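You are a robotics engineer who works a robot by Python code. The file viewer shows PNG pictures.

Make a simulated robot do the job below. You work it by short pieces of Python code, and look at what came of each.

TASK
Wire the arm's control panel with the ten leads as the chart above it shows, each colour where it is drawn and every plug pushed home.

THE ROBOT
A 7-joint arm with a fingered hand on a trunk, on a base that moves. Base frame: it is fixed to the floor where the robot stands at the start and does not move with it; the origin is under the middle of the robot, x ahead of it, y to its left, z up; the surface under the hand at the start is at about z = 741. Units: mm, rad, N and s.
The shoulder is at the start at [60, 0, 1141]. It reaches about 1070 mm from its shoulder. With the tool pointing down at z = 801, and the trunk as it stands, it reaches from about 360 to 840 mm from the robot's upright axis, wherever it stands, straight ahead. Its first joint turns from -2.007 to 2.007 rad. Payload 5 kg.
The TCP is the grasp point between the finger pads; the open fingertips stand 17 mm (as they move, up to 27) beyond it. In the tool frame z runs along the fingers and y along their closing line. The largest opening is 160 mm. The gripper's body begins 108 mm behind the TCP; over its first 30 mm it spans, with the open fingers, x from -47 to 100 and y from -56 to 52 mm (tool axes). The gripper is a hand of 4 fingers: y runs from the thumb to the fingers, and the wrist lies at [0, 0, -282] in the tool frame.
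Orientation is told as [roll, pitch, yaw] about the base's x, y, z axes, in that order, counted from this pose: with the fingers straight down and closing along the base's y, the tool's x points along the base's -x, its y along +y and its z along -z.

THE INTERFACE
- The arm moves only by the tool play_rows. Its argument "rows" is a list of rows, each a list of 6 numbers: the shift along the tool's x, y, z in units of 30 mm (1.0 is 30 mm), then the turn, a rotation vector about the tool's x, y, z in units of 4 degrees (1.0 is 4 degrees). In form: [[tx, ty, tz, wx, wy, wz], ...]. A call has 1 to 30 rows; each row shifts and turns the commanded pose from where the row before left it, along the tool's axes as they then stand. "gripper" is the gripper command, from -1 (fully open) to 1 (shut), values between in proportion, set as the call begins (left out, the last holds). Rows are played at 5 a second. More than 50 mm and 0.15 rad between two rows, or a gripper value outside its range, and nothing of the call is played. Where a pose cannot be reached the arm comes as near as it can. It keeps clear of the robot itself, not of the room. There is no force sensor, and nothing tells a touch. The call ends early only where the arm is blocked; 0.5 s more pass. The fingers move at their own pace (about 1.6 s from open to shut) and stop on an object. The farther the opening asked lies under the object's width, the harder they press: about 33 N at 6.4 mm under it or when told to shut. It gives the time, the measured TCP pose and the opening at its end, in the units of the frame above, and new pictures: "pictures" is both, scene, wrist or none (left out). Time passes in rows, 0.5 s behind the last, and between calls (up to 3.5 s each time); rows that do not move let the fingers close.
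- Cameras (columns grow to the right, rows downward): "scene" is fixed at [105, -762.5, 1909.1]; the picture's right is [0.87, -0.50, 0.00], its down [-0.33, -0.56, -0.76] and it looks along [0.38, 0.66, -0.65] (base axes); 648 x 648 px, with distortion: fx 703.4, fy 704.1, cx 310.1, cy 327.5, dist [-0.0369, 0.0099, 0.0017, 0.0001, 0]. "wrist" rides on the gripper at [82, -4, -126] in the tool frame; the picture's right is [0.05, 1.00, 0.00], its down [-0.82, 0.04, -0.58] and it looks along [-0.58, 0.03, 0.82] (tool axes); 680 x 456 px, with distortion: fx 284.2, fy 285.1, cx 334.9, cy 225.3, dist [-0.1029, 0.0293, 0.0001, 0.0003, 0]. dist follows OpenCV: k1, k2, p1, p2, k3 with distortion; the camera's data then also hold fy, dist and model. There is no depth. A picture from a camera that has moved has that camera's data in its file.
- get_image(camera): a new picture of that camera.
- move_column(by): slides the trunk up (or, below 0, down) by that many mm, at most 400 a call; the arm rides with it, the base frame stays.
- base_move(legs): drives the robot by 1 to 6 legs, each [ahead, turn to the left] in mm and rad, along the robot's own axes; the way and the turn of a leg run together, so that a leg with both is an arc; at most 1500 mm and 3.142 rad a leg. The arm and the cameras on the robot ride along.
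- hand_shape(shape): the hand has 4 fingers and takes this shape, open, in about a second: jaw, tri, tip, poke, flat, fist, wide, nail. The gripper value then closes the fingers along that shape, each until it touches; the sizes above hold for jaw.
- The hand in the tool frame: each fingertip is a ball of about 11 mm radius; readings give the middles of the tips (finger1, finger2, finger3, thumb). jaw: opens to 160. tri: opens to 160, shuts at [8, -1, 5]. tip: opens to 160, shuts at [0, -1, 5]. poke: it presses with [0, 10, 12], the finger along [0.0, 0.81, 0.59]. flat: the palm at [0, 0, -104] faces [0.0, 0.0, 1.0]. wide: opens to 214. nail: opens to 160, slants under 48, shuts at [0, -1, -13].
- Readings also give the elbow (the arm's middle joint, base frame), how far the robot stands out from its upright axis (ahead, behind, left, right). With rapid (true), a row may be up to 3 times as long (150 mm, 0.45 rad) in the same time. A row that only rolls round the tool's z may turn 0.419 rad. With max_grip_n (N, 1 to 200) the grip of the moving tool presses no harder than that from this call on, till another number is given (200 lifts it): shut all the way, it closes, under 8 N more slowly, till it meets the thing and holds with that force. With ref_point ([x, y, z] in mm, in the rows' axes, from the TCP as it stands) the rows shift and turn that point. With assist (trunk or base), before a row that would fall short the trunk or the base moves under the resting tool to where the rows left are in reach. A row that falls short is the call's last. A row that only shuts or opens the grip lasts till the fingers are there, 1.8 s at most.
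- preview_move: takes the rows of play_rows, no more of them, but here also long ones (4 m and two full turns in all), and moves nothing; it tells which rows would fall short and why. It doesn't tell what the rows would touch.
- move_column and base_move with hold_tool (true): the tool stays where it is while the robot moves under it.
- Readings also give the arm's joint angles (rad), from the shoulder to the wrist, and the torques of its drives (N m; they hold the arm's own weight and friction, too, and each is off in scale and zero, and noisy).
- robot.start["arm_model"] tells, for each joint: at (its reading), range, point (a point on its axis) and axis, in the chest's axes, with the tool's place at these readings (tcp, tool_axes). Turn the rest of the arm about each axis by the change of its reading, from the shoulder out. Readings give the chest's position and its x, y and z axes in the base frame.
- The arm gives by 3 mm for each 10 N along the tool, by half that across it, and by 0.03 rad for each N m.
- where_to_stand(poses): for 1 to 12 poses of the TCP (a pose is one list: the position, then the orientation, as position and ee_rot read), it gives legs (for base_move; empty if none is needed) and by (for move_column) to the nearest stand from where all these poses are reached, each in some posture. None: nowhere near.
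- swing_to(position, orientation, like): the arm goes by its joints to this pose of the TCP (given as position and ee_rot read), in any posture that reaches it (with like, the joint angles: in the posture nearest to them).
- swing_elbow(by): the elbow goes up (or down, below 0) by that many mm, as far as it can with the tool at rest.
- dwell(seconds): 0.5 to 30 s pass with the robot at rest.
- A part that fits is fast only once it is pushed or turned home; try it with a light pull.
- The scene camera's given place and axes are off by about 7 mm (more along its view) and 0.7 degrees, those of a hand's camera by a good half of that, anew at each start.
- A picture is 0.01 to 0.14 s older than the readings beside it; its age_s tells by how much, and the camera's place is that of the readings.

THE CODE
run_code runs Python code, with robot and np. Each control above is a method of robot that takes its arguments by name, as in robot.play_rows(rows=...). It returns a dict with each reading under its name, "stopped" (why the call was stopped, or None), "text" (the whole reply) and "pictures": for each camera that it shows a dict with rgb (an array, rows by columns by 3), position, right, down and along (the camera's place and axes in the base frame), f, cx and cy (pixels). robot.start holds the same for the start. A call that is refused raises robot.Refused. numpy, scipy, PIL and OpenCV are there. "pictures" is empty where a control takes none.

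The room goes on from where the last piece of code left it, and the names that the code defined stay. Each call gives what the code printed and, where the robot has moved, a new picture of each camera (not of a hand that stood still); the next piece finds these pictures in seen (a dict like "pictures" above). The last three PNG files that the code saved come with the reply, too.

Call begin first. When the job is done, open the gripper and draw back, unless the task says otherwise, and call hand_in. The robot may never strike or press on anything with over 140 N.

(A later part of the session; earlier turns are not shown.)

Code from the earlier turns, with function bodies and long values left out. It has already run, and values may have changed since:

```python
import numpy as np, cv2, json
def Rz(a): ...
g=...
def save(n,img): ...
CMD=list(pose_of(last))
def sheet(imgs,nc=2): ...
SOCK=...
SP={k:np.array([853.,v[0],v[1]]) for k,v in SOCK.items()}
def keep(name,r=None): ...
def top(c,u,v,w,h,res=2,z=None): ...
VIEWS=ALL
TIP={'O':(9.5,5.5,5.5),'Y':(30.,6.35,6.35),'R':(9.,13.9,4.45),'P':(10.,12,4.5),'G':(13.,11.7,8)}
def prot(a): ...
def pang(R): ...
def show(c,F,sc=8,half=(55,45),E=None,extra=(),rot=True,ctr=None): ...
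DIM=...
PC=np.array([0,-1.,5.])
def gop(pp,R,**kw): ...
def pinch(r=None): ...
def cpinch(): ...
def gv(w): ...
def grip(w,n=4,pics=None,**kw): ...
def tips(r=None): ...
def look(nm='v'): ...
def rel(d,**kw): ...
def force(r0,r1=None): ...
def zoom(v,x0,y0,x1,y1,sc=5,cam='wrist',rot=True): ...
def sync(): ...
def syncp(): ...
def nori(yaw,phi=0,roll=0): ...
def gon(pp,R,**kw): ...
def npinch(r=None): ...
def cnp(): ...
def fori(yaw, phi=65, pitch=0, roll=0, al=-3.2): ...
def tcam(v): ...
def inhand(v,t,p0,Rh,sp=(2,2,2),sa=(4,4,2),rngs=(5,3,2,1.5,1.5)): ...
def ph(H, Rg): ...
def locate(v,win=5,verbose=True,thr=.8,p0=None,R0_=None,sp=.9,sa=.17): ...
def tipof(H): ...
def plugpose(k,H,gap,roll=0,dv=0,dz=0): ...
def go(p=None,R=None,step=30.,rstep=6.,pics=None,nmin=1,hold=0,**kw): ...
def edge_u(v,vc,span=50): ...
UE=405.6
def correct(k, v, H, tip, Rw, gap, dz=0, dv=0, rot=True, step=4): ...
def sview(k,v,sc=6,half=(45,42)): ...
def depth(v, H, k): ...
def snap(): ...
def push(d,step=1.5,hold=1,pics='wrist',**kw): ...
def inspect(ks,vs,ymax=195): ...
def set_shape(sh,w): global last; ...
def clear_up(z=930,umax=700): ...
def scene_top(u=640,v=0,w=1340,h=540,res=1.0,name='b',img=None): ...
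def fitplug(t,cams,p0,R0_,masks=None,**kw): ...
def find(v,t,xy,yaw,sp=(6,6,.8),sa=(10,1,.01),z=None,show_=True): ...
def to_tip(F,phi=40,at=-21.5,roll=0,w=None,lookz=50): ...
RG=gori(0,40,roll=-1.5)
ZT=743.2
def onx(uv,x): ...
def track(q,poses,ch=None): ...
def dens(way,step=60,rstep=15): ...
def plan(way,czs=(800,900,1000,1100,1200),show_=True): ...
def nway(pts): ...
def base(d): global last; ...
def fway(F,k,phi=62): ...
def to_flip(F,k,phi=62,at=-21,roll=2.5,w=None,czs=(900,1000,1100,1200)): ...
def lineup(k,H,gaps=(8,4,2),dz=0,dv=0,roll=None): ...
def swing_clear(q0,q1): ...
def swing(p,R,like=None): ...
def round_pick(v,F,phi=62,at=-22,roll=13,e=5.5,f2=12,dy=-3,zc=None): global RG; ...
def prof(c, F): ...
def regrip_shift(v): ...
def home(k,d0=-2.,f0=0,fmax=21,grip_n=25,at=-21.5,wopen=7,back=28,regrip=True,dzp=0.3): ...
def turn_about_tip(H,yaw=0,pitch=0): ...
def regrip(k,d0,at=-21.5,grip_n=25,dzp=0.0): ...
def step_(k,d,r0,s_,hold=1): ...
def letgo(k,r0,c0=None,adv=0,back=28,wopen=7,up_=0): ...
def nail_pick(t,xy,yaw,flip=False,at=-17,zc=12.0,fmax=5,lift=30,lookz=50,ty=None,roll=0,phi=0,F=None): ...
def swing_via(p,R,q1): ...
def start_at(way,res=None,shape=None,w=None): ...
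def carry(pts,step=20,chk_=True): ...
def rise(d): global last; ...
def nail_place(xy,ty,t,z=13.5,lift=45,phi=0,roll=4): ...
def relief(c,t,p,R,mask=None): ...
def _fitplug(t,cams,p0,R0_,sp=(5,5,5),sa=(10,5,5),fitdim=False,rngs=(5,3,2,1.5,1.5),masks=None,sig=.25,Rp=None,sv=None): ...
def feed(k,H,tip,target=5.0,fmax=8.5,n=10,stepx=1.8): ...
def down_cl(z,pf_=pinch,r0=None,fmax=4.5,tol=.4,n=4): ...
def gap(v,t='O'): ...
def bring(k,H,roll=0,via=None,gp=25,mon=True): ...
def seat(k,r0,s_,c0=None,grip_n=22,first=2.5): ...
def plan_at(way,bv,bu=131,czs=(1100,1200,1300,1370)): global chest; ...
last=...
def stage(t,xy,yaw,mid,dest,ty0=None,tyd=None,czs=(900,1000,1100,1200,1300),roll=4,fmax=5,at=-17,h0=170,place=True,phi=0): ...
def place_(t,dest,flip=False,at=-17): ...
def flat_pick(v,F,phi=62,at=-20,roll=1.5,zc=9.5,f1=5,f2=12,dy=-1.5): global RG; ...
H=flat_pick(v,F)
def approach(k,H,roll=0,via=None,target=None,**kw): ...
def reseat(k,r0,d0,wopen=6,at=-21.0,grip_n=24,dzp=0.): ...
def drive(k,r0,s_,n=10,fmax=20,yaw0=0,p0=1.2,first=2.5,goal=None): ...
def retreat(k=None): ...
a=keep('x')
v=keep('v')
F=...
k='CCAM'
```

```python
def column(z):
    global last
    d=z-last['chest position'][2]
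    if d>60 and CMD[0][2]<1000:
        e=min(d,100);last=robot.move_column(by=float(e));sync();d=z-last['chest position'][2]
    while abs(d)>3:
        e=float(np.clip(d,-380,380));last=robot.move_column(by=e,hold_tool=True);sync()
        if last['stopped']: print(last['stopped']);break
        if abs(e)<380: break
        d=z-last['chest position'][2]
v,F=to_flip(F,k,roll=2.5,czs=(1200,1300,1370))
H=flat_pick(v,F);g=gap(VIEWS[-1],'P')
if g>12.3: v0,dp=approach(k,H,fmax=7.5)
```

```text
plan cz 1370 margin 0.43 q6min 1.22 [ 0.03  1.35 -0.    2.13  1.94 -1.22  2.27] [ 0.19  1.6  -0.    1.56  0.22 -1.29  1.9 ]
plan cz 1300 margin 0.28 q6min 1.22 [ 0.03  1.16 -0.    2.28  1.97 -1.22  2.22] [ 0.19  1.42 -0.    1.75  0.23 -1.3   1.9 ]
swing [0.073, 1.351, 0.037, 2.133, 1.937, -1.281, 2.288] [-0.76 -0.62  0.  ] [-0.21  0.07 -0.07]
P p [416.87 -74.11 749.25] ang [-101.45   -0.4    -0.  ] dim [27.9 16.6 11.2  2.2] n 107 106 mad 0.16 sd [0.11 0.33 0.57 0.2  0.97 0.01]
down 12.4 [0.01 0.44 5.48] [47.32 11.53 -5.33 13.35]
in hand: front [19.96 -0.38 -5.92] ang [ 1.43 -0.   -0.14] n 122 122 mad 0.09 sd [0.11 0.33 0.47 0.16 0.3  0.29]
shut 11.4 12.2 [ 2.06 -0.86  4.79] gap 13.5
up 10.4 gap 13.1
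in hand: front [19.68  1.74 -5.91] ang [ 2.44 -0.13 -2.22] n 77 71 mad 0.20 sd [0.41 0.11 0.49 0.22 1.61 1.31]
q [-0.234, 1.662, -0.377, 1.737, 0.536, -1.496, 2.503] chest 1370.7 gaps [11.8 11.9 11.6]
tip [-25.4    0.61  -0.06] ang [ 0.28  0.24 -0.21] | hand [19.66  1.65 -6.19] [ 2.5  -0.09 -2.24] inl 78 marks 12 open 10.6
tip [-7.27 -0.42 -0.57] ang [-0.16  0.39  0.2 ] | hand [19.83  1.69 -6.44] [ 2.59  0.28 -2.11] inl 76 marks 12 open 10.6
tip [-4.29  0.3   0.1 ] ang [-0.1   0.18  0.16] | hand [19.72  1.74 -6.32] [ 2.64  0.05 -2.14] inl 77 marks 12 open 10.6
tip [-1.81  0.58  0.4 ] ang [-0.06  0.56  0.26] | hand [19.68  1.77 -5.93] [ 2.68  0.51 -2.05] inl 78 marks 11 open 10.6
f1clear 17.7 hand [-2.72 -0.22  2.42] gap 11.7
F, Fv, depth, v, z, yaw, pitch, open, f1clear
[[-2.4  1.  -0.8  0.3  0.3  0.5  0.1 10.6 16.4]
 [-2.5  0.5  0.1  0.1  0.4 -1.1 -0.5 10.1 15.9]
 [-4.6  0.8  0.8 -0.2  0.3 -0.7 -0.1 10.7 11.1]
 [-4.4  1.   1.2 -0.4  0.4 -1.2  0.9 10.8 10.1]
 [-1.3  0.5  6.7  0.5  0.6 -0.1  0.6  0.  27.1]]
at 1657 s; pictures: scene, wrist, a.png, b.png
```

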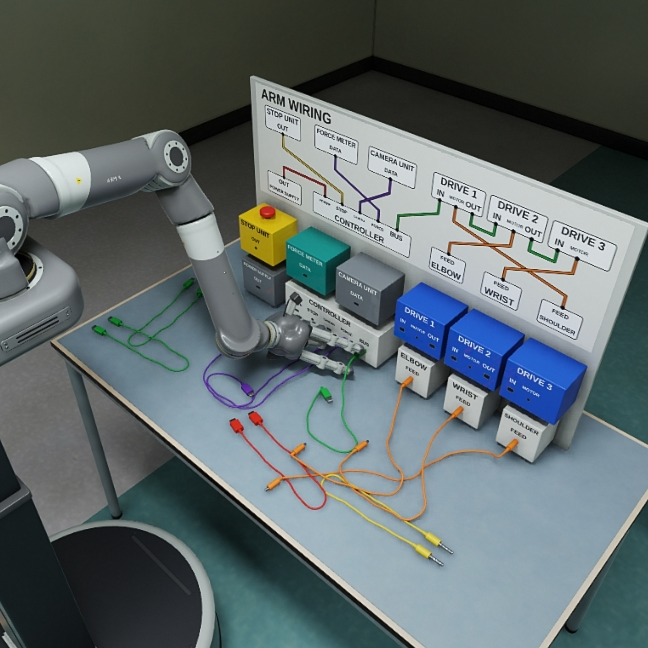

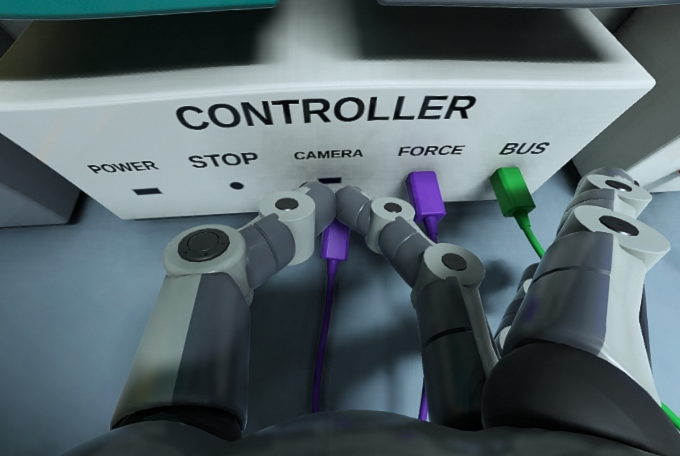

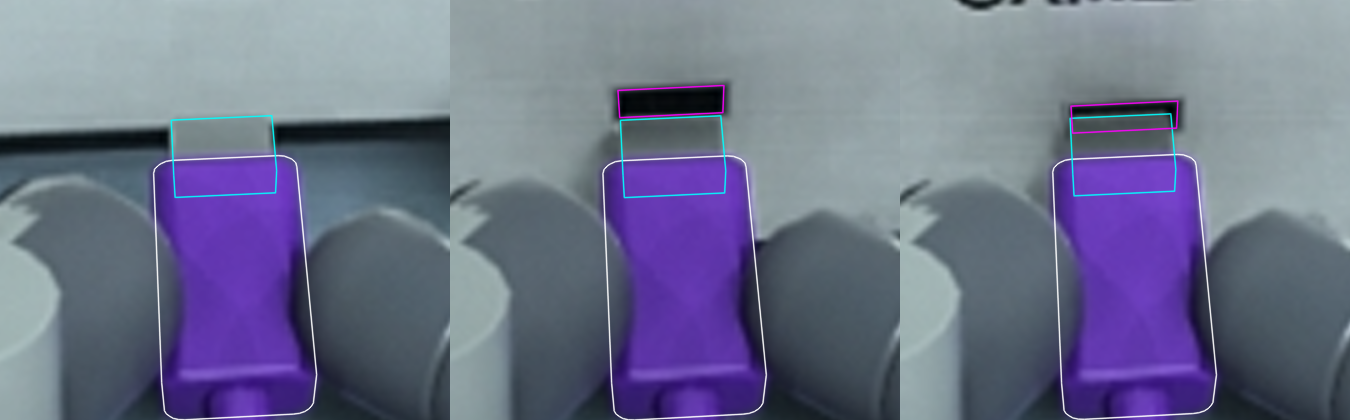

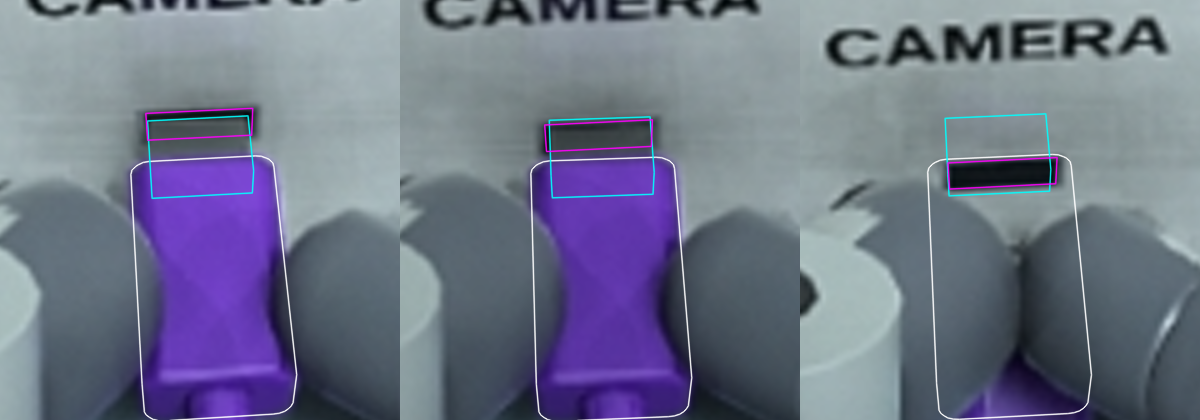

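```python
sync();grip(28,1,max_grip_n=200);retreat();v=look()
def fway(F,k,phi=62,roll=0):
    y=pang(F['R'])[0];c=F['p']-21*F['R'][:,0];R=fori(y,phi,roll=roll);R1=fori(0,phi,roll=roll);S=SP[k]
    return [(np.r_[c[:2],900.],R),(np.r_[c[:2],ZT+12],R),(np.r_[c[:2],ZT+90],R),(np.array([600,(c[1]+S[1])/2,max(870,S[2]+20)]),fori(y/2,phi,roll=roll)),(S+[-130,0,45],R1),(S+[-22,0,5],R1)]
for vs in (230,300,380,450):
  for yw in (100,115):
    Fq=dict(p=np.array([410,vs,749.]),R=prot([yw,0,0]))
    res=plan(fway(Fq,'CCAM',roll=-20),(1200,1300,1370),show_=False)
    print(vs,yw,[(r[1],round(float(r[3]),2),round(float(r[4]),2)) for r in res[:2]],res[0][2] if res else '')
scene_top(640,230,760,540,1.2,'b');save('a',top(v['cam'],760,130,360,260,2.5))
```

```text
230 100 [(1370, 0.51, 1.1), (1300, 0.34, 1.1)] [ 0.86  1.37 -0.    2.05 -1.95 -1.11  1.21]
230 115 [(1370, 0.55, 1.18), (1300, 0.37, 1.18)] [ 0.7   1.36 -0.    1.94 -2.09 -1.19  1.36]
300 100 [(1370, 0.42, 1.08), (1300, 0.26, 1.08)] [ 0.69  1.41  0.    2.15 -1.69 -1.08  1.03]
300 115 [(1370, 0.52, 1.13), (1300, 0.35, 1.13)] [ 0.53  1.37  0.    2.04 -1.88 -1.14  1.22]
380 100 [(1370, 0.34, 1.2), (1300, 0.18, 1.2)] [ 0.41  1.45  0.    2.22 -1.31 -1.2   0.89]
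380 115 [(1370, 0.46, 1.17), (1300, 0.3, 1.17)] [ 0.29  1.39  0.    2.1  -1.56 -1.17  1.1 ]
450 100 [(1370, 0.31, 1.37), (1300, 0.14, 1.39)] [ 0.09  1.47 -0.    2.25 -0.95 -1.41  0.93]
450 115 [(1370, 0.44, 1.27), (1300, 0.28, 1.27)] [ 0.04  1.4   0.    2.13 -1.28 -1.27  1.08]
at 1664 s; pictures: scene, wrist, b.png, a.png
```

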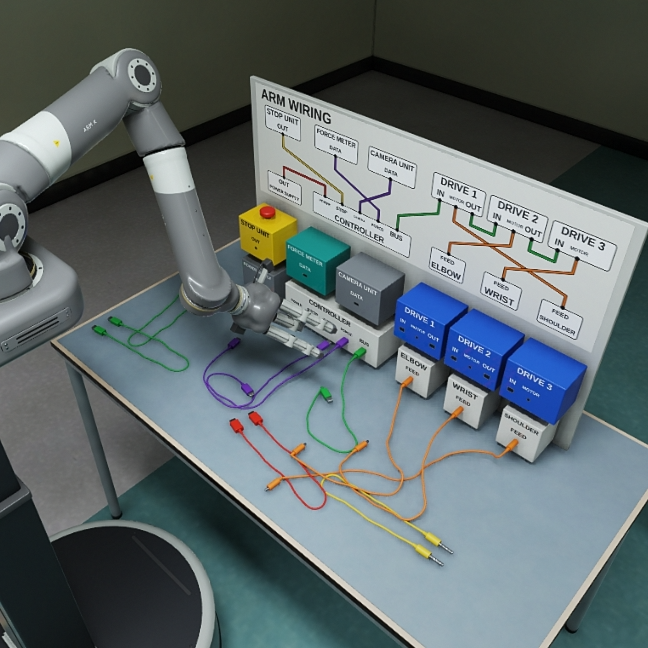

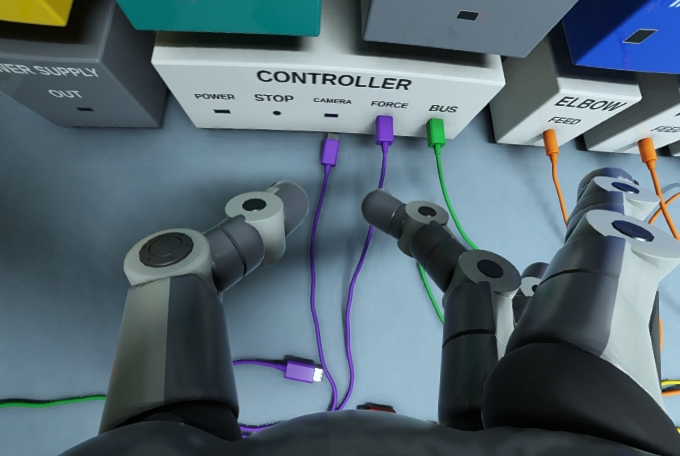

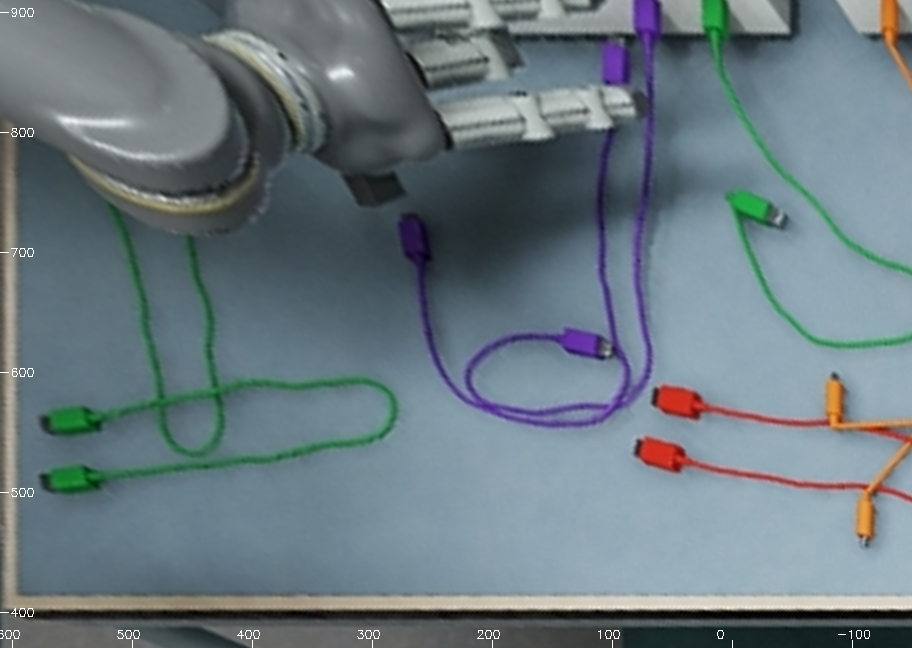

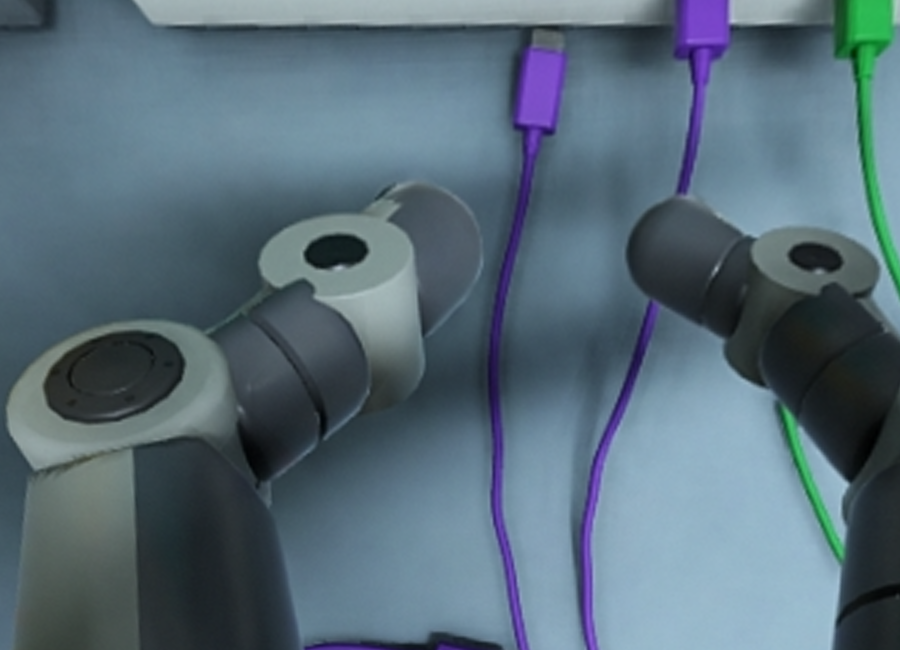

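```python
go(np.array([730,200,960.]),fori(0,30),step=25);base(-58)
F=stage('P',(724,267),8,[(680,280,130,200),(540,330,420,235),(480,200,270,265),(425,300,120,280)],(417,440,283),ty0=188,czs=(900,950,1000,1100),roll=4,fmax=6)
scene_top(640,230,760,540,1.0,'c');
```

```text
base [  76.05  195.63 1369.1 ] [12.9, 207.9, 0.286] None
plan cz 950 margin 0.08 q6min 0.78 [-0.13  0.42 -0.    1.52 -0.41  1.42  1.14] [-0.72  0.15  0.    2.32 -0.2   0.78  0.29]
plan cz 1000 margin 0.11 q6min 0.62 [-0.13  0.46 -0.    1.59 -0.36  1.28  1.19] [-0.72  0.27  0.    2.34 -0.16  0.62  0.33]
swing [-0.119, 0.424, 0.007, 1.511, -0.414, 1.429, 1.141] [-0.62  0.37  0.2 ] [-0.02  0.11 -0.04]
P p [723.16 265.77 748.62] ang [10.76  0.19  0.  ] dim [27.9 16.6 11.2  2.2] n 100 100 mad 0.12 sd [0.34 0.1  0.52 0.19 0.95 0.01]
down 13.3 [ 1.19  0.57 -0.21] tips [24.26 13.31 22.87 12.62]
shut 10.8
up 10.8
margin 0.08 q6 0.79
carried [-0.429, 0.157, 0.305, 2.318, -0.283, 0.789, 0.356] 7.7
P p [411.86 459.3  748.62] ang [104.02   0.16  -0.  ] dim [27.9 16.6 11.2  2.2] n 98 90 mad 0.14 sd [0.14 0.35 0.57 0.21 0.96 0.01]
e0 11.1
at 1712 s; pictures: scene, wrist, a.png, b.png, c.png
```

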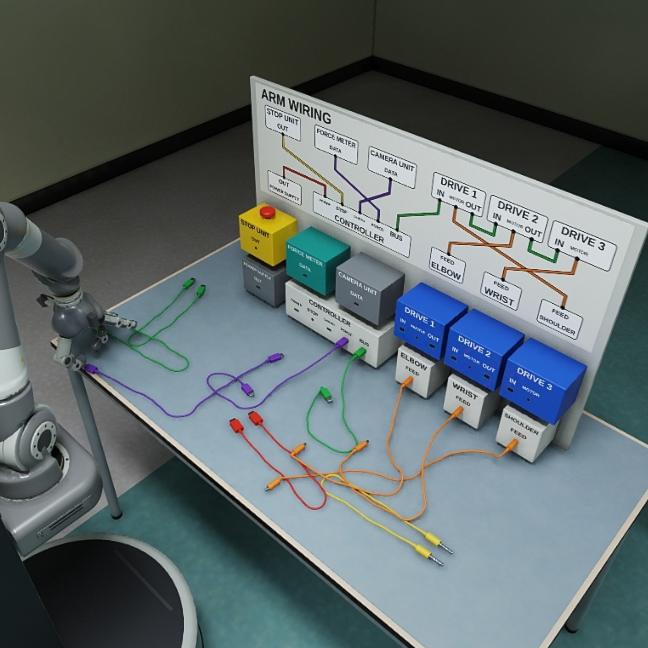

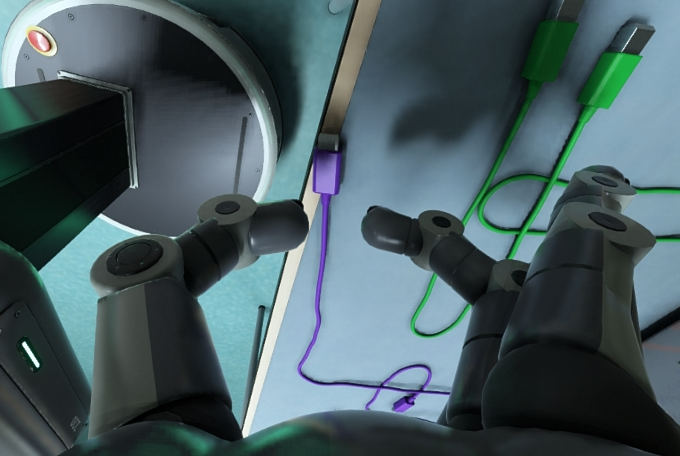

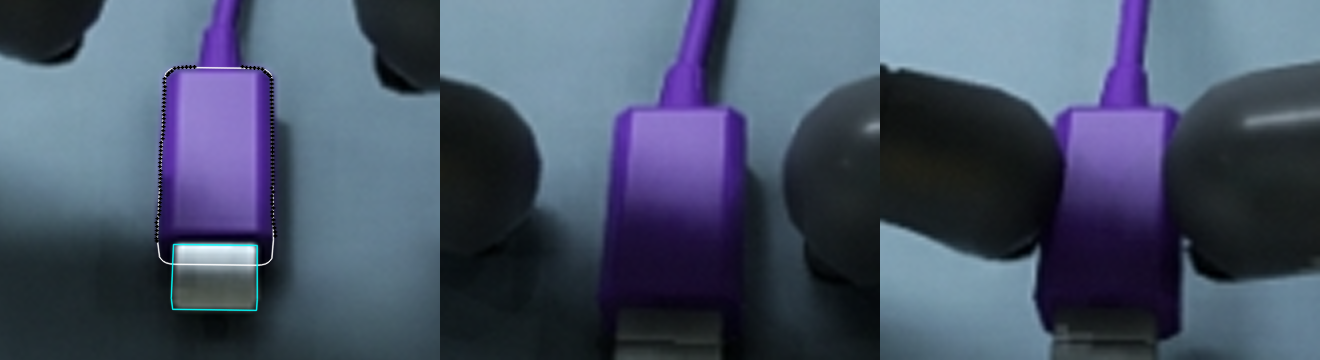

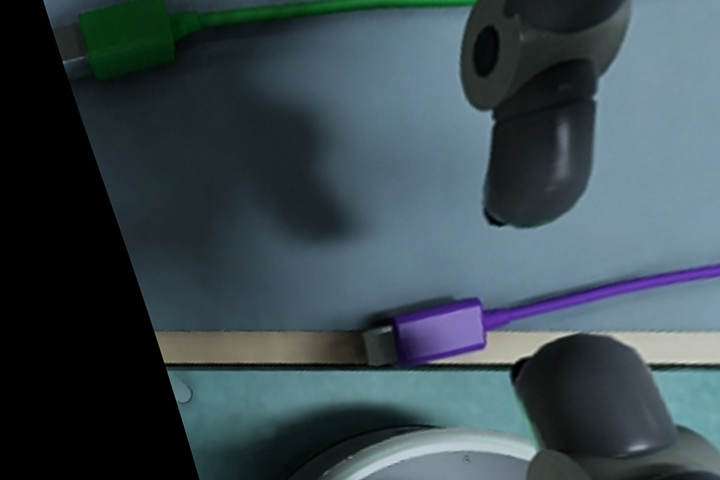

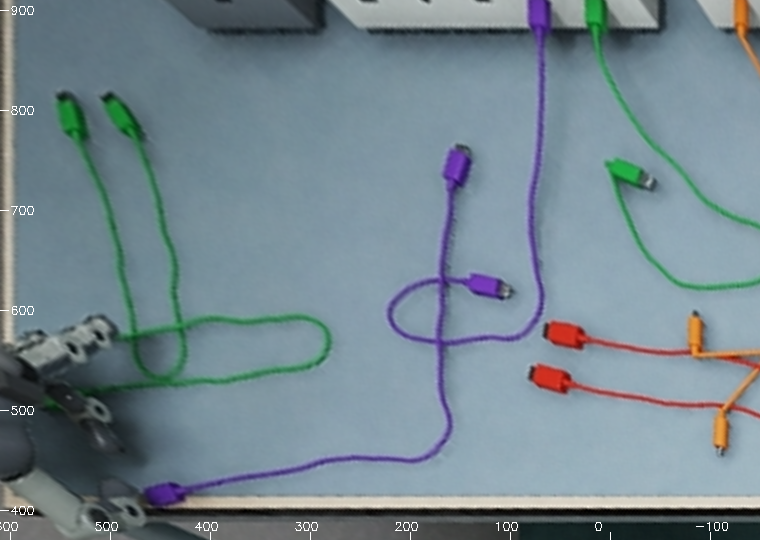

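```python
def to_flip(F,k,phi=62,at=-21,roll=2.5,w=None,czs=(1200,1300,1370),rollp=0):
    way=fway(F,k,phi,rollp);res=plan(way,czs)
    start_at(way,res,'tip',w or DIM[F['t']][1]+18)
    y=pang(F['R'])[0];c=F['p']+at*F['R'][:,0]
    gop(np.r_[c[:2],ZT+45],fori(y,phi,roll=roll),pics='both',hold=2);v=keep('pre')
    return v,find(v,F['t'],F['p'],y)
def edge_pick(v,F,phi=62,at=-19.5,roll=20,e=4.5,f1=5,f2=12,dy=-1.5,zc=None):
    global RG
    t=F['t'];W=DIM[t][1];y=pang(F['R'])[0];s=1 if y>0 else -1;roll=-s*abs(roll)
    ue=edge_u(v,F['p'][1]+25*s,30)[1]
    if abs(ue-UE)>2.5: print('edge?',ue);ue=UE
    t0=F['p']+at*F['R'][:,0];sh=(t0[0]-ue-e)/F['R'][0,1]
    if sh*(-s)<0: sh=0
    tgt=t0-F['R'][:,1]*sh;print('edge %.1f e0 %.1f shift %.1f'%(ue,t0[0]-ue,sh))
    zc=(11 if s>0 else 11.5)-(W/2+11)*np.sin(np.radians(abs(roll))) if zc is None else zc
    d=tgt-pinch();d[2]=0;pp=cpinch()+d;pp[2]=cpinch()[2]-(pinch()[2]-ZT)+26
    RG=fori(0,phi,roll=roll);w=W+2*abs(sh)+9
    gop(pp,Rz(y+dy)@RG,step=10,hold=2,gripper=gv(w));r0=last
    d=tgt-pinch();push([d[0],d[1],-9],step=3,pics=None)
    z,f=down_cl(zc,r0=r0);a=snap();print('down %.1f/%.1f'%(z,zc),f,tips()[:,2]-ZT,'off',(pinch()-tgt)[:2])
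    for ww in np.arange(w-8,W+6,-7): push(0,hold=1,pics=None,gripper=gv(ww))
    push(0,hold=8,pics='wrist',gripper=1.,max_grip_n=f1);b=VIEWS[-1];print('shut',last['opening'],'%.1f'%(pinch()[2]-ZT),force(r0),'gap %.1f'%gap(b,t))
    push([0,0,27],step=4,hold=0,pics=None);syncp();grip(None,3,max_grip_n=f2,pics='both');c=keep('x');print('up',last['opening'],'gap %.1f'%gap(c,t))
    Hs=[inhand(c,t,RG.T@np.array([x0,0,-.5])+PC,RG.T@prot([-dy,0,rr]),sp=(3,3,1.5),sa=(5,2,.1 if t in 'OY' else 6),rngs=(7,5,3,2,1.5,1.5)) for x0 in (-at+1,-at-3) for rr in ((0,) if t in 'OY' else (0,roll/2,roll))]
    H=max(Hs,key=lambda h:h['inl']-20*h['mad']);ph(H,RG);print([(round(float(pang(RG@h['R'])[2]),1),h['inl']) for h in Hs])
    save('a',np.hstack([zoom(a,260,150,400,260,4,rot=False)[:440],zoom(b,290,150,380,260,4,rot=False),show(tcam(c),H,5,(40,44),E=H['E'][0],rot=False)]))
    if H['inl']<25: raise RuntimeError('lost')
    return H
def bring(k,H,roll=0,via=None,gp=25):
    p1,R1=plugpose(k,H,gp,roll);S=SP[k];t=H['t'];gs=[]
    syncp();rel([0,0,60],step=12)
    c=cpinch();y=pang(CMD[1]@RG.T)[0]
    Rm=Rz(y/2)@RG
    way=via if via is not None else [(np.array([600,(c[1]+S[1])/2,max(870,S[2]+20)])-Rm@PC,Rm)]
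    way=way+[(p1+[-90,0,40 if S[2]<850 else 10],R1),(p1+[-25,0,5 if S[2]<850 else 0],R1)]
    for p,R in way:
        go(p,R,step=18,rstep=4.5,pics='wrist');gs.append(gap(keep('m'),t))
        if gs[-1]<2: print(gs);raise RuntimeError('lost')
    print('q',last['joint angles'],'chest',last['chest position'][2],'gaps',np.round(gs,1))
    go(p1,R1,step=8,hold=1)
v,F=to_flip(F,k,roll=-8,rollp=-20)
H=edge_pick(v,F)
```

```text
plan cz 1370 margin 0.45 q6min 1.19 [ 0.04  1.39  0.    2.11 -1.07 -1.36  1.14] [ 0.08  1.65 -0.    1.36  0.49 -1.19  1.46]
plan cz 1300 margin 0.29 q6min 1.21 [ 0.04  1.2   0.    2.27 -1.09 -1.35  1.17] [ 0.08  1.47 -0.    1.56  0.49 -1.21  1.47]
swing [0.077, 1.382, 0.031, 2.128, -1.103, -1.304, 1.11] [-0.86 -0.1   0.6 ] [-0.15  0.09 -0.16]
P p [411.3  457.36 745.95] ang [104.06   1.13  -0.  ] dim [27.9 16.6 11.2  2.2] n 124 111 mad 0.30 sd [0.1  0.28 0.5  0.28 0.95 0.01]
edge 405.8 e0 10.3 shift -6.0
down 3.6/4.4 [-0.08 -0.66  1.52] [80.83 14.2  28.22 -6.93] off [ 0.03 -0.25]
shut 12.7 3.7 [-0.51 -0.72  1.47] gap 15.3
up 12.1 gap 14.7
in hand: front [20.93 -0.62 -0.7 ] ang [  4.04   0.64 -12.83] n 78 77 mad 0.22 sd [0.43 0.22 0.41 0.84 1.62 1.33]
[(-12.8, 77), (-14.2, 76), (-17.1, 70), (-12.4, 71), (-13.9, 74), (-18.4, 67)]
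at 1740 s; pictures: scene, wrist, a.png
```

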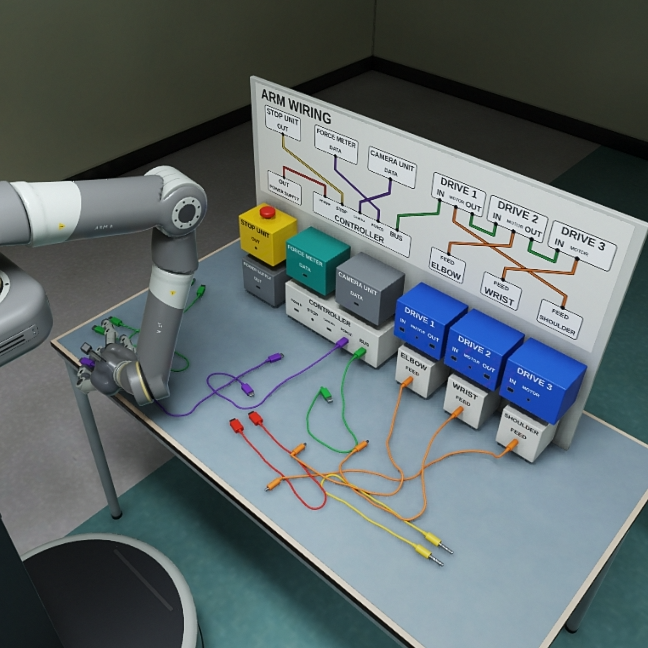

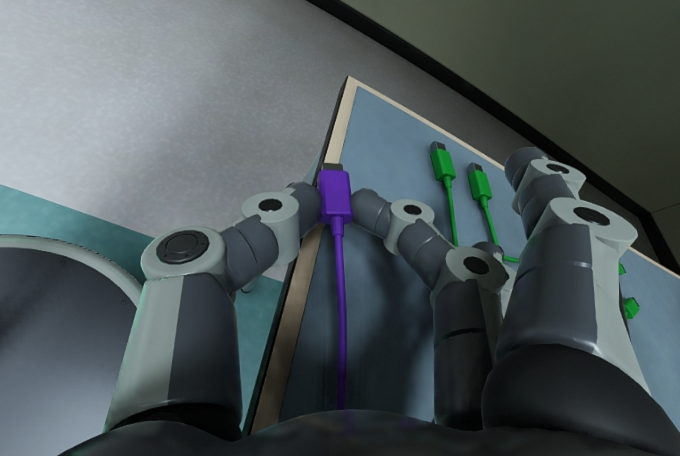

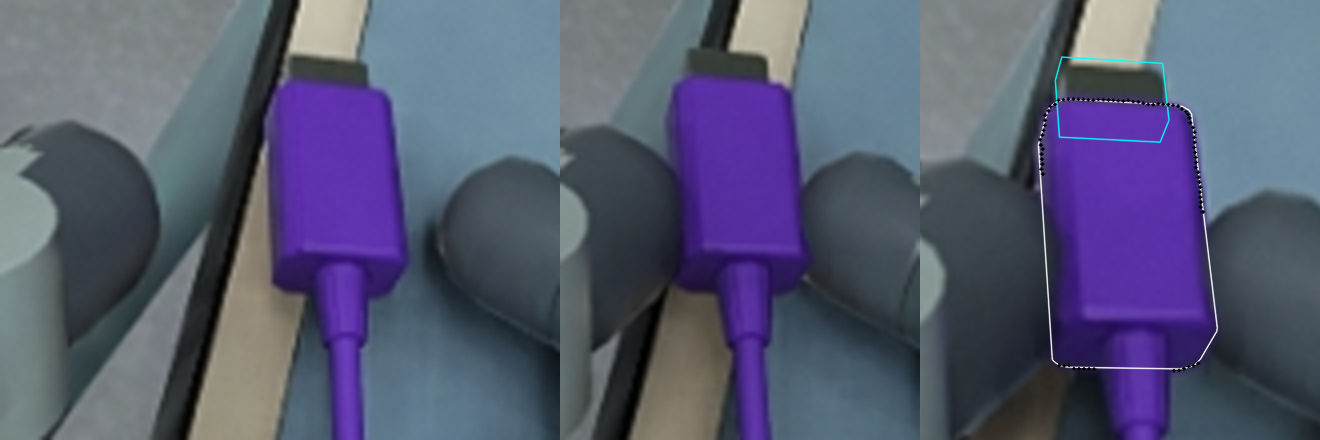

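```python
def state(k,H,v=None,quiet=False,sp=(1.5,1.5,1.5),sa=(4,2,2.5),pics='wrist'):
    if v is None: go(pics=pics);v=keep('s')
    locate(v,verbose=False)
    H2=inhand(v,H['t'],H['p'],H['R'],sp=sp,sa=sa,rngs=(3,2,1.5,1.5))
    p,R=v['lp'],v['lR'];tip=p+R@tipof(H2)-SP[k];Rw=R@H2['R']
    if not quiet: print('tip',tip,'ang',pang(Rw),'| hand',RG@(H2['p']-PC),pang(RG@H2['R']),'inl',H2['inl'],H2['nrel'],'marks',v['ln'])
    v['H']=H2
    return v,H2,tip,Rw
def lineup(k,H,gaps=(12,7,4,2),dz=0,dv=0,roll=None):
    ims=[]
    for i,g in enumerate(gaps):
        v,H1,tip,Rw=state(k,H,quiet=0<i<len(gaps)-1);ims.append(sview(k,v,5))
        if H1['inl']<25 or v['ln']<3: save('a',sheet(ims));raise RuntimeError('poor view')
        H=H1 if i<2 else H
        correct(k,v,H1,tip,Rw,g,dz=dz,dv=dv,rot=g>5)
    v,H1,tip,Rw=state(k,H);ims.append(sview(k,v,5));save('a',np.hstack([ims[0],ims[-2],ims[-1]]))
    return v,H1,tip,Rw
v0,dp=approach(k,H,fmax=9)
```

```text
q [0.665, 1.733, 0.527, 1.583, 0.147, -1.237, 1.101] chest 1373.9 gaps [14.4 14.6 14.6]
tip [-24.62  -0.35   1.1 ] ang [-0.24  0.14 -1.29] | hand [21.16 -1.13 -0.63] [  3.73   0.86 -14.19] inl 69 4 marks 12
tip [-3.96  0.37  0.26] ang [ 0.2  -0.03 -0.58] | hand [21.34 -1.18 -0.89] [  3.65   0.6  -14.86] inl 66 4 marks 11
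tip [-2.77 -0.86  0.07] ang [ 0.27  0.06 -0.52] | hand [21.3  -1.11 -0.83] [  3.78   0.73 -14.81] inl 64 4 marks 10
f1clear 16.2 hand [-3.13 -1.79 14.33] gap 14.6
F, Fv, depth, v, z, yaw, pitch, open, f1clear
[[ -2.    0.3  -0.1   0.6   0.9   0.2   0.3  12.1  12.9]
 [ -1.1   0.2   1.2  -0.2  -0.3   0.5   0.1  12.2  11.5]
 [ -4.8  -0.2   1.8  -0.2  -0.3   0.4  -0.   12.2  11.4]
 [ -3.6  -0.5   2.8  -0.2  -0.3  -0.    0.2  12.2  10.4]
 [ -5.6  -0.7   3.4  -0.3  -0.5  -0.2  -0.2  12.2   9.5]
 [ -6.4  -0.5   3.9  -0.2  -0.3   0.4  -0.1  12.3   9. ]
 [-10.7  -1.3   4.7  -0.2  -0.2  -0.2   0.   12.4   6.6]]
at 1760 s; pictures: scene, wrist, a.png, b.png
```

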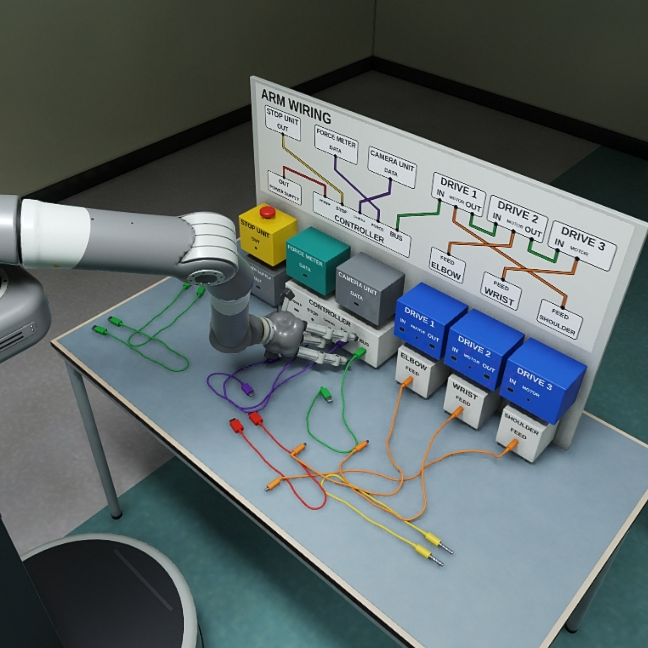

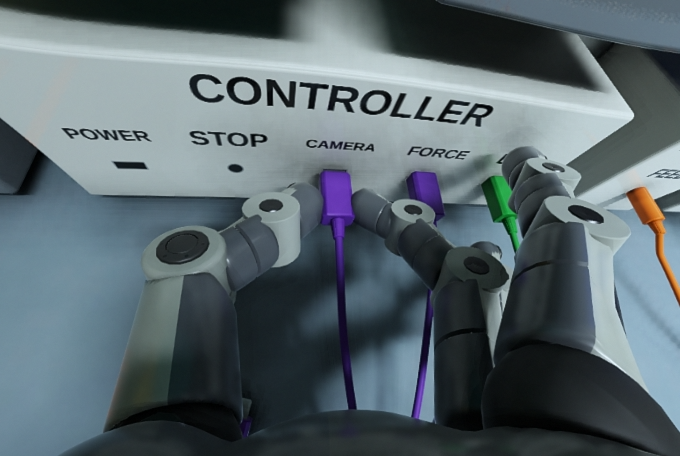

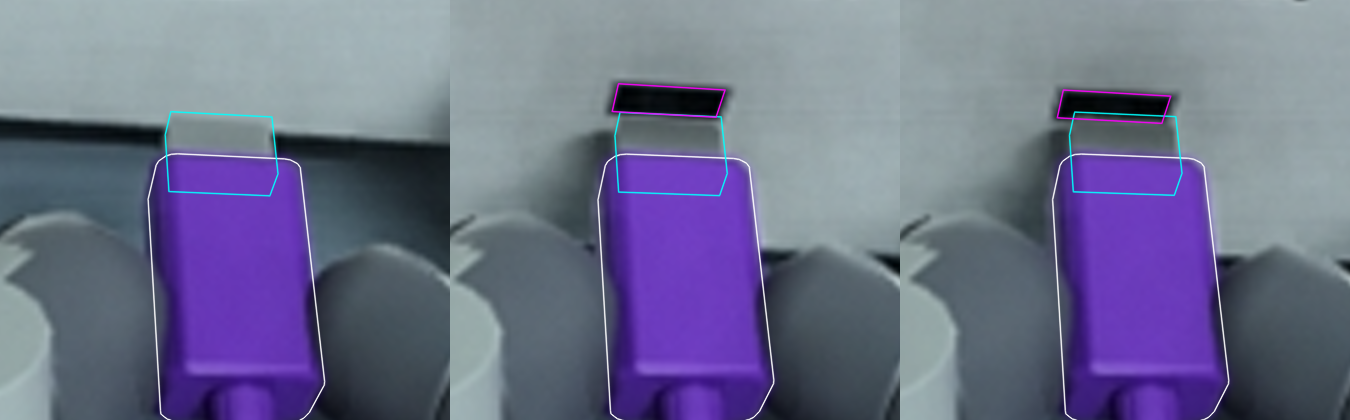

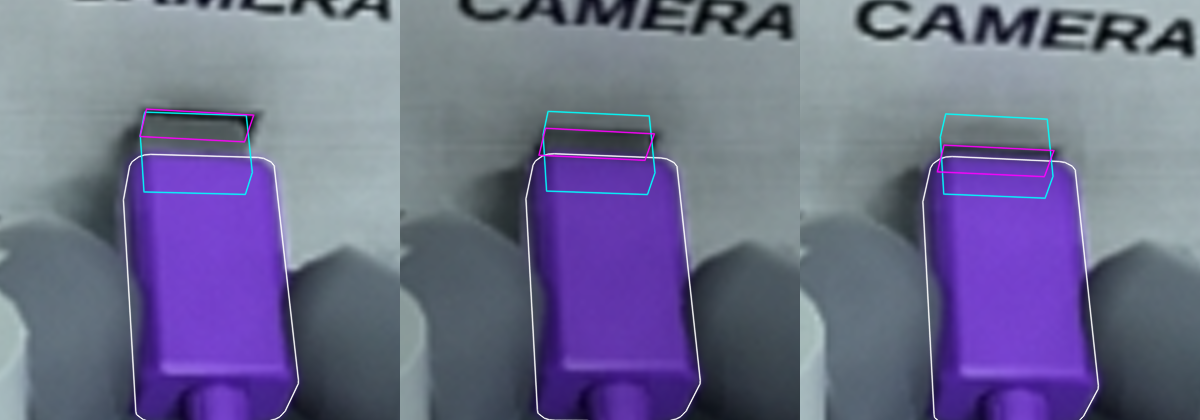

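```python
def seat(k,r0,s_,c0=None,grip_n=22,first=2.5,wopen=6):
    c0=CMD[0].copy() if c0 is None else c0
    push(0,hold=2,pics=None,gripper=1.,max_grip_n=grip_n)
    v,f,s_=drive(k,r0,s_,first=first,n=14)
    print('f1clear %.1f gap %.1f'%(SP[k][0]-tips()[0,0]-11,gap(v,SOCK[k][2])))
    if s_>-.9 and v['H']['inl']>25: letgo(k,r0,c0,wopen=wopen);return True
    save('c',sview(k,v,6));print('NOT HOME');return False
seat(k,v0['r'],dp-TIP['P'][0],v0['cmd'][0])
v=look();locate(v);out,ims=inspect(['CCAM','CFORCE','CBUS'],[v]);save('a',np.hstack(ims)) if ims else None
```

```text
F(3) seat yaw pitch pinch inl
[[-10.2  -0.4   2.   -0.7   0.2  -1.  -20.1  71. ]
 [-11.   -0.8   0.5   0.4   0.3  -0.3 -18.3  72. ]
 [-18.6  -1.7   4.3   0.4   0.4   0.8 -17.7  72. ]
 [-21.5  -2.2   2.    0.4   0.5   1.1 -16.9  74. ]]
f1clear 1.8 gap 14.0
eased [-3.88  0.42 -1.2 ]
CCAM seat [ 0.85 -0.38 -0.17] ang [ 0.61  1.76 -2.07] inl 124 marks 11 | pinch [-22.56   1.3    1.57]
loc n 11 res 0.07/0.14 dp [-0.16  0.49  0.61] dR [-0.05 -0.12 -0.11] sd [0.06 0.04 0.08]
CCAM seat [ 1.26 -0.48 -0.52] ang [ 0.38  0.85 -4.22] views 1 inl 124 / 133 sd 0.38
CFORCE seat [-0.1   0.14 -0.1 ] ang [0.43 1.47 1.01] views 1 inl 115 / 121 sd 0.29
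CBUS seat [ 0.03 -0.15  0.15] ang [ 0.08 -1.82 -0.62] views 1 inl 102 / 107 sd 0.29
at 1771 s; pictures: scene, wrist, c.png, a.png
```

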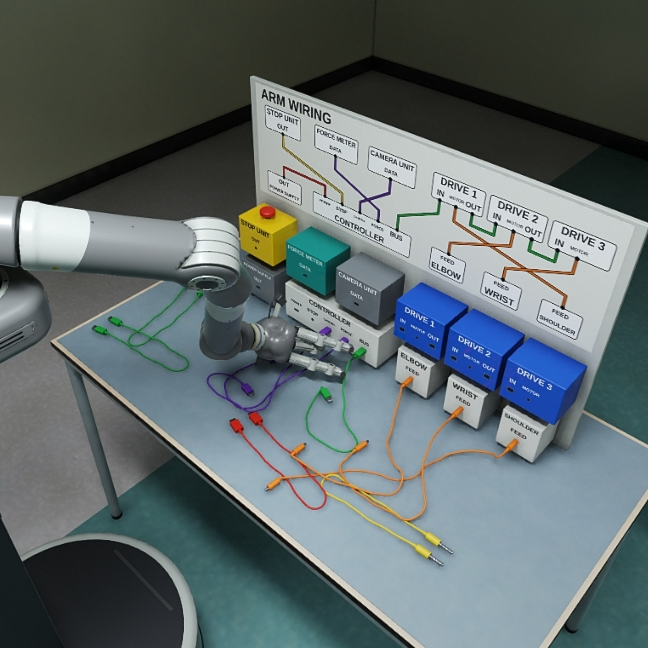

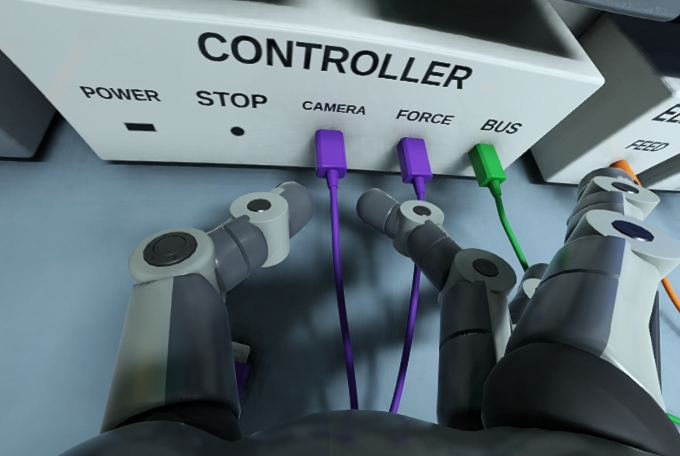

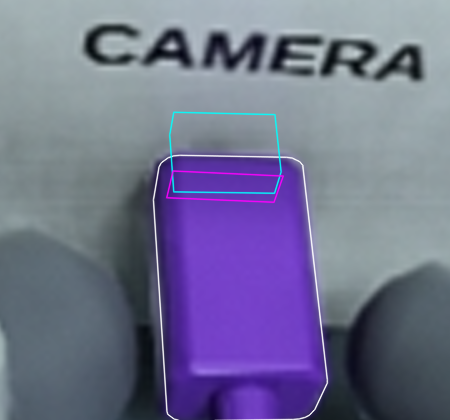

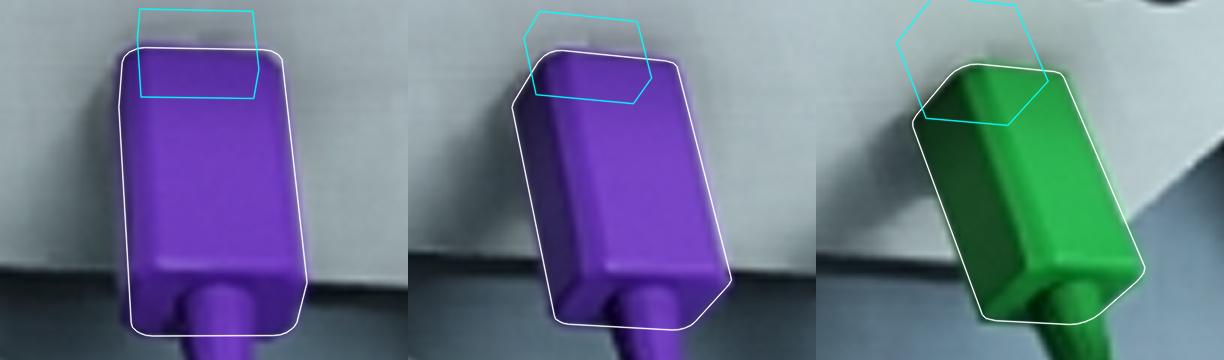

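```python
retreat()
pts=[(660,-200,200,0),(545,-420,100,-90),(545,-420,12,-90)];way=nway(pts);res=plan(way,(900,1000,1100))
start_at(way,res,'nail',110)
go(hold=2,pics='both');v1=keep('v')
gon([570,-230,ZT+190],nori(-30,-10),hold=2,pics='both');v2=keep('v')
save('a',top(v1['cam'],640,-200,520,260,2.4));save('b',top(v2['cam'],580,-210,520,260,2.4))
```

```text
plan cz 1100 margin 0.43 q6min 1.24 [ 0.64  0.74 -0.    1.31 -0.36  1.28 -2.57] [ 0.98  1.25 -0.    0.84 -0.34  1.24 -1.32]
plan cz 1000 margin 0.34 q6min 1.39 [ 0.64  0.66  0.    1.19 -0.45  1.54 -2.67] [ 0.98  1.1  -0.    0.87 -0.39  1.39 -1.38]
via 1 [69.45 88.76]
swing [0.648, 0.74, 0.017, 1.316, -0.37, 1.278, -2.562] [-0.86  0.23 -0.8 ] [-0.06  0.06 -0.1 ]
at 1790 s; pictures: scene, wrist, a.png, b.png
```

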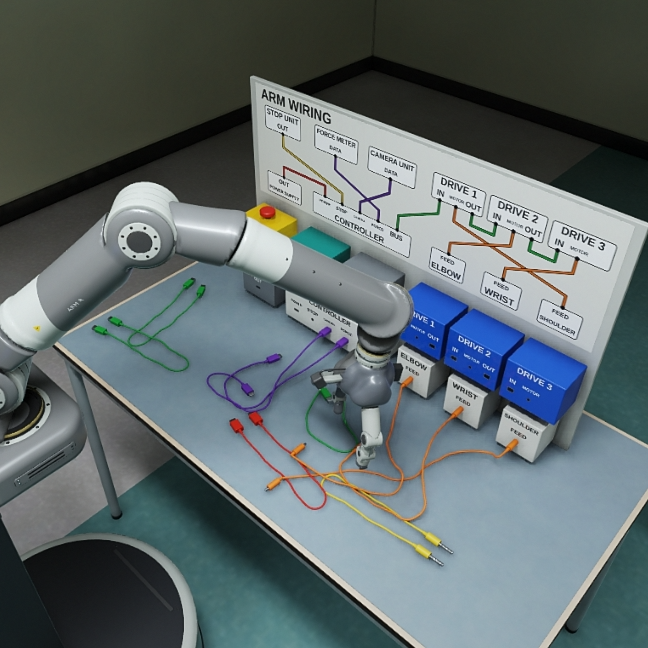

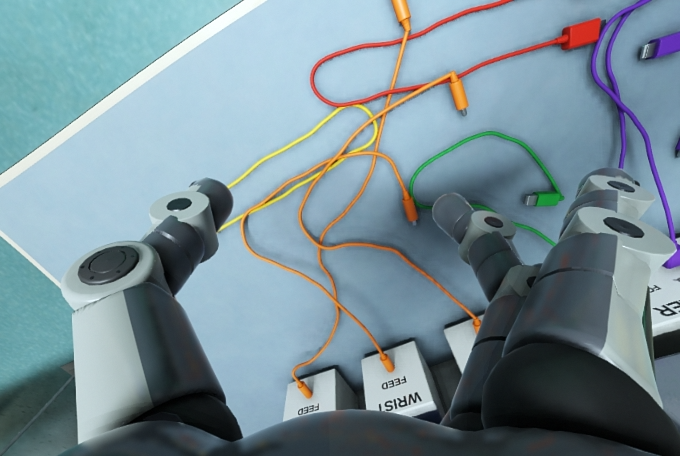

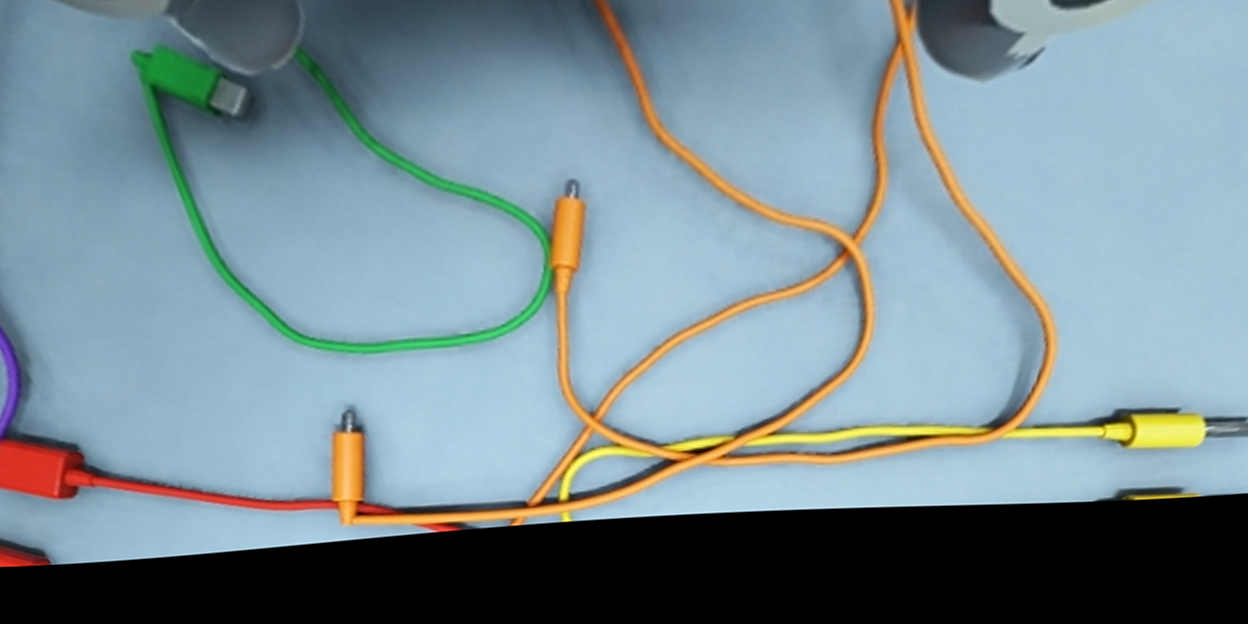

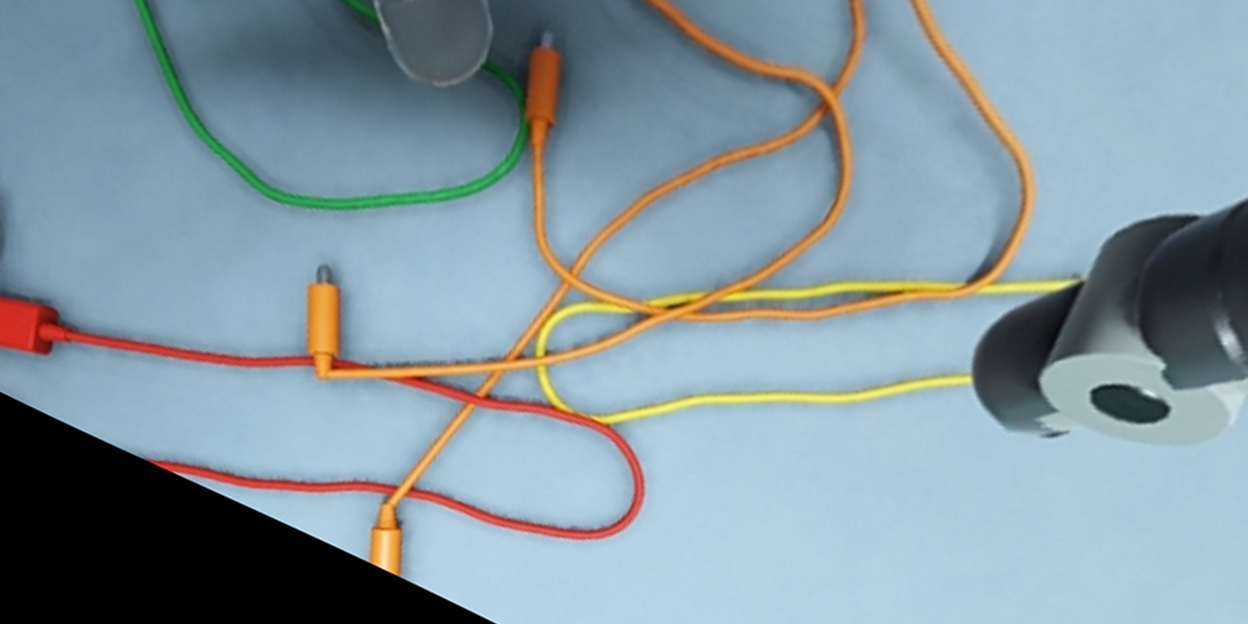

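```python
grip(26,1)
gon([560,-410,ZT+80],nori(-90),hold=2,pics='both');v=keep('v')
F=find(v,'Y',(558,-437),-88);F2=find(v,'Y',(592,-437),-90)
save('c',top(v['cam'],570,-420,200,140,4))
```

```text
Y p [ 557.95 -439.39  748.9 ] ang [-87.73   0.11   0.  ] dim [28.  13.8 13.8  0.8] n 103 103 mad 0.22 sd [0.09 0.34 0.57 0.23 0.96 0.01]
Y p [ 591.33 -438.31  748.5 ] ang [-89.29   0.01   0.  ] dim [28.  13.8 13.8  0.8] n 102 102 mad 0.21 sd [0.14 0.34 0.57 0.3  0.96 0.01]
at 1795 s; pictures: scene, wrist, c.png
```

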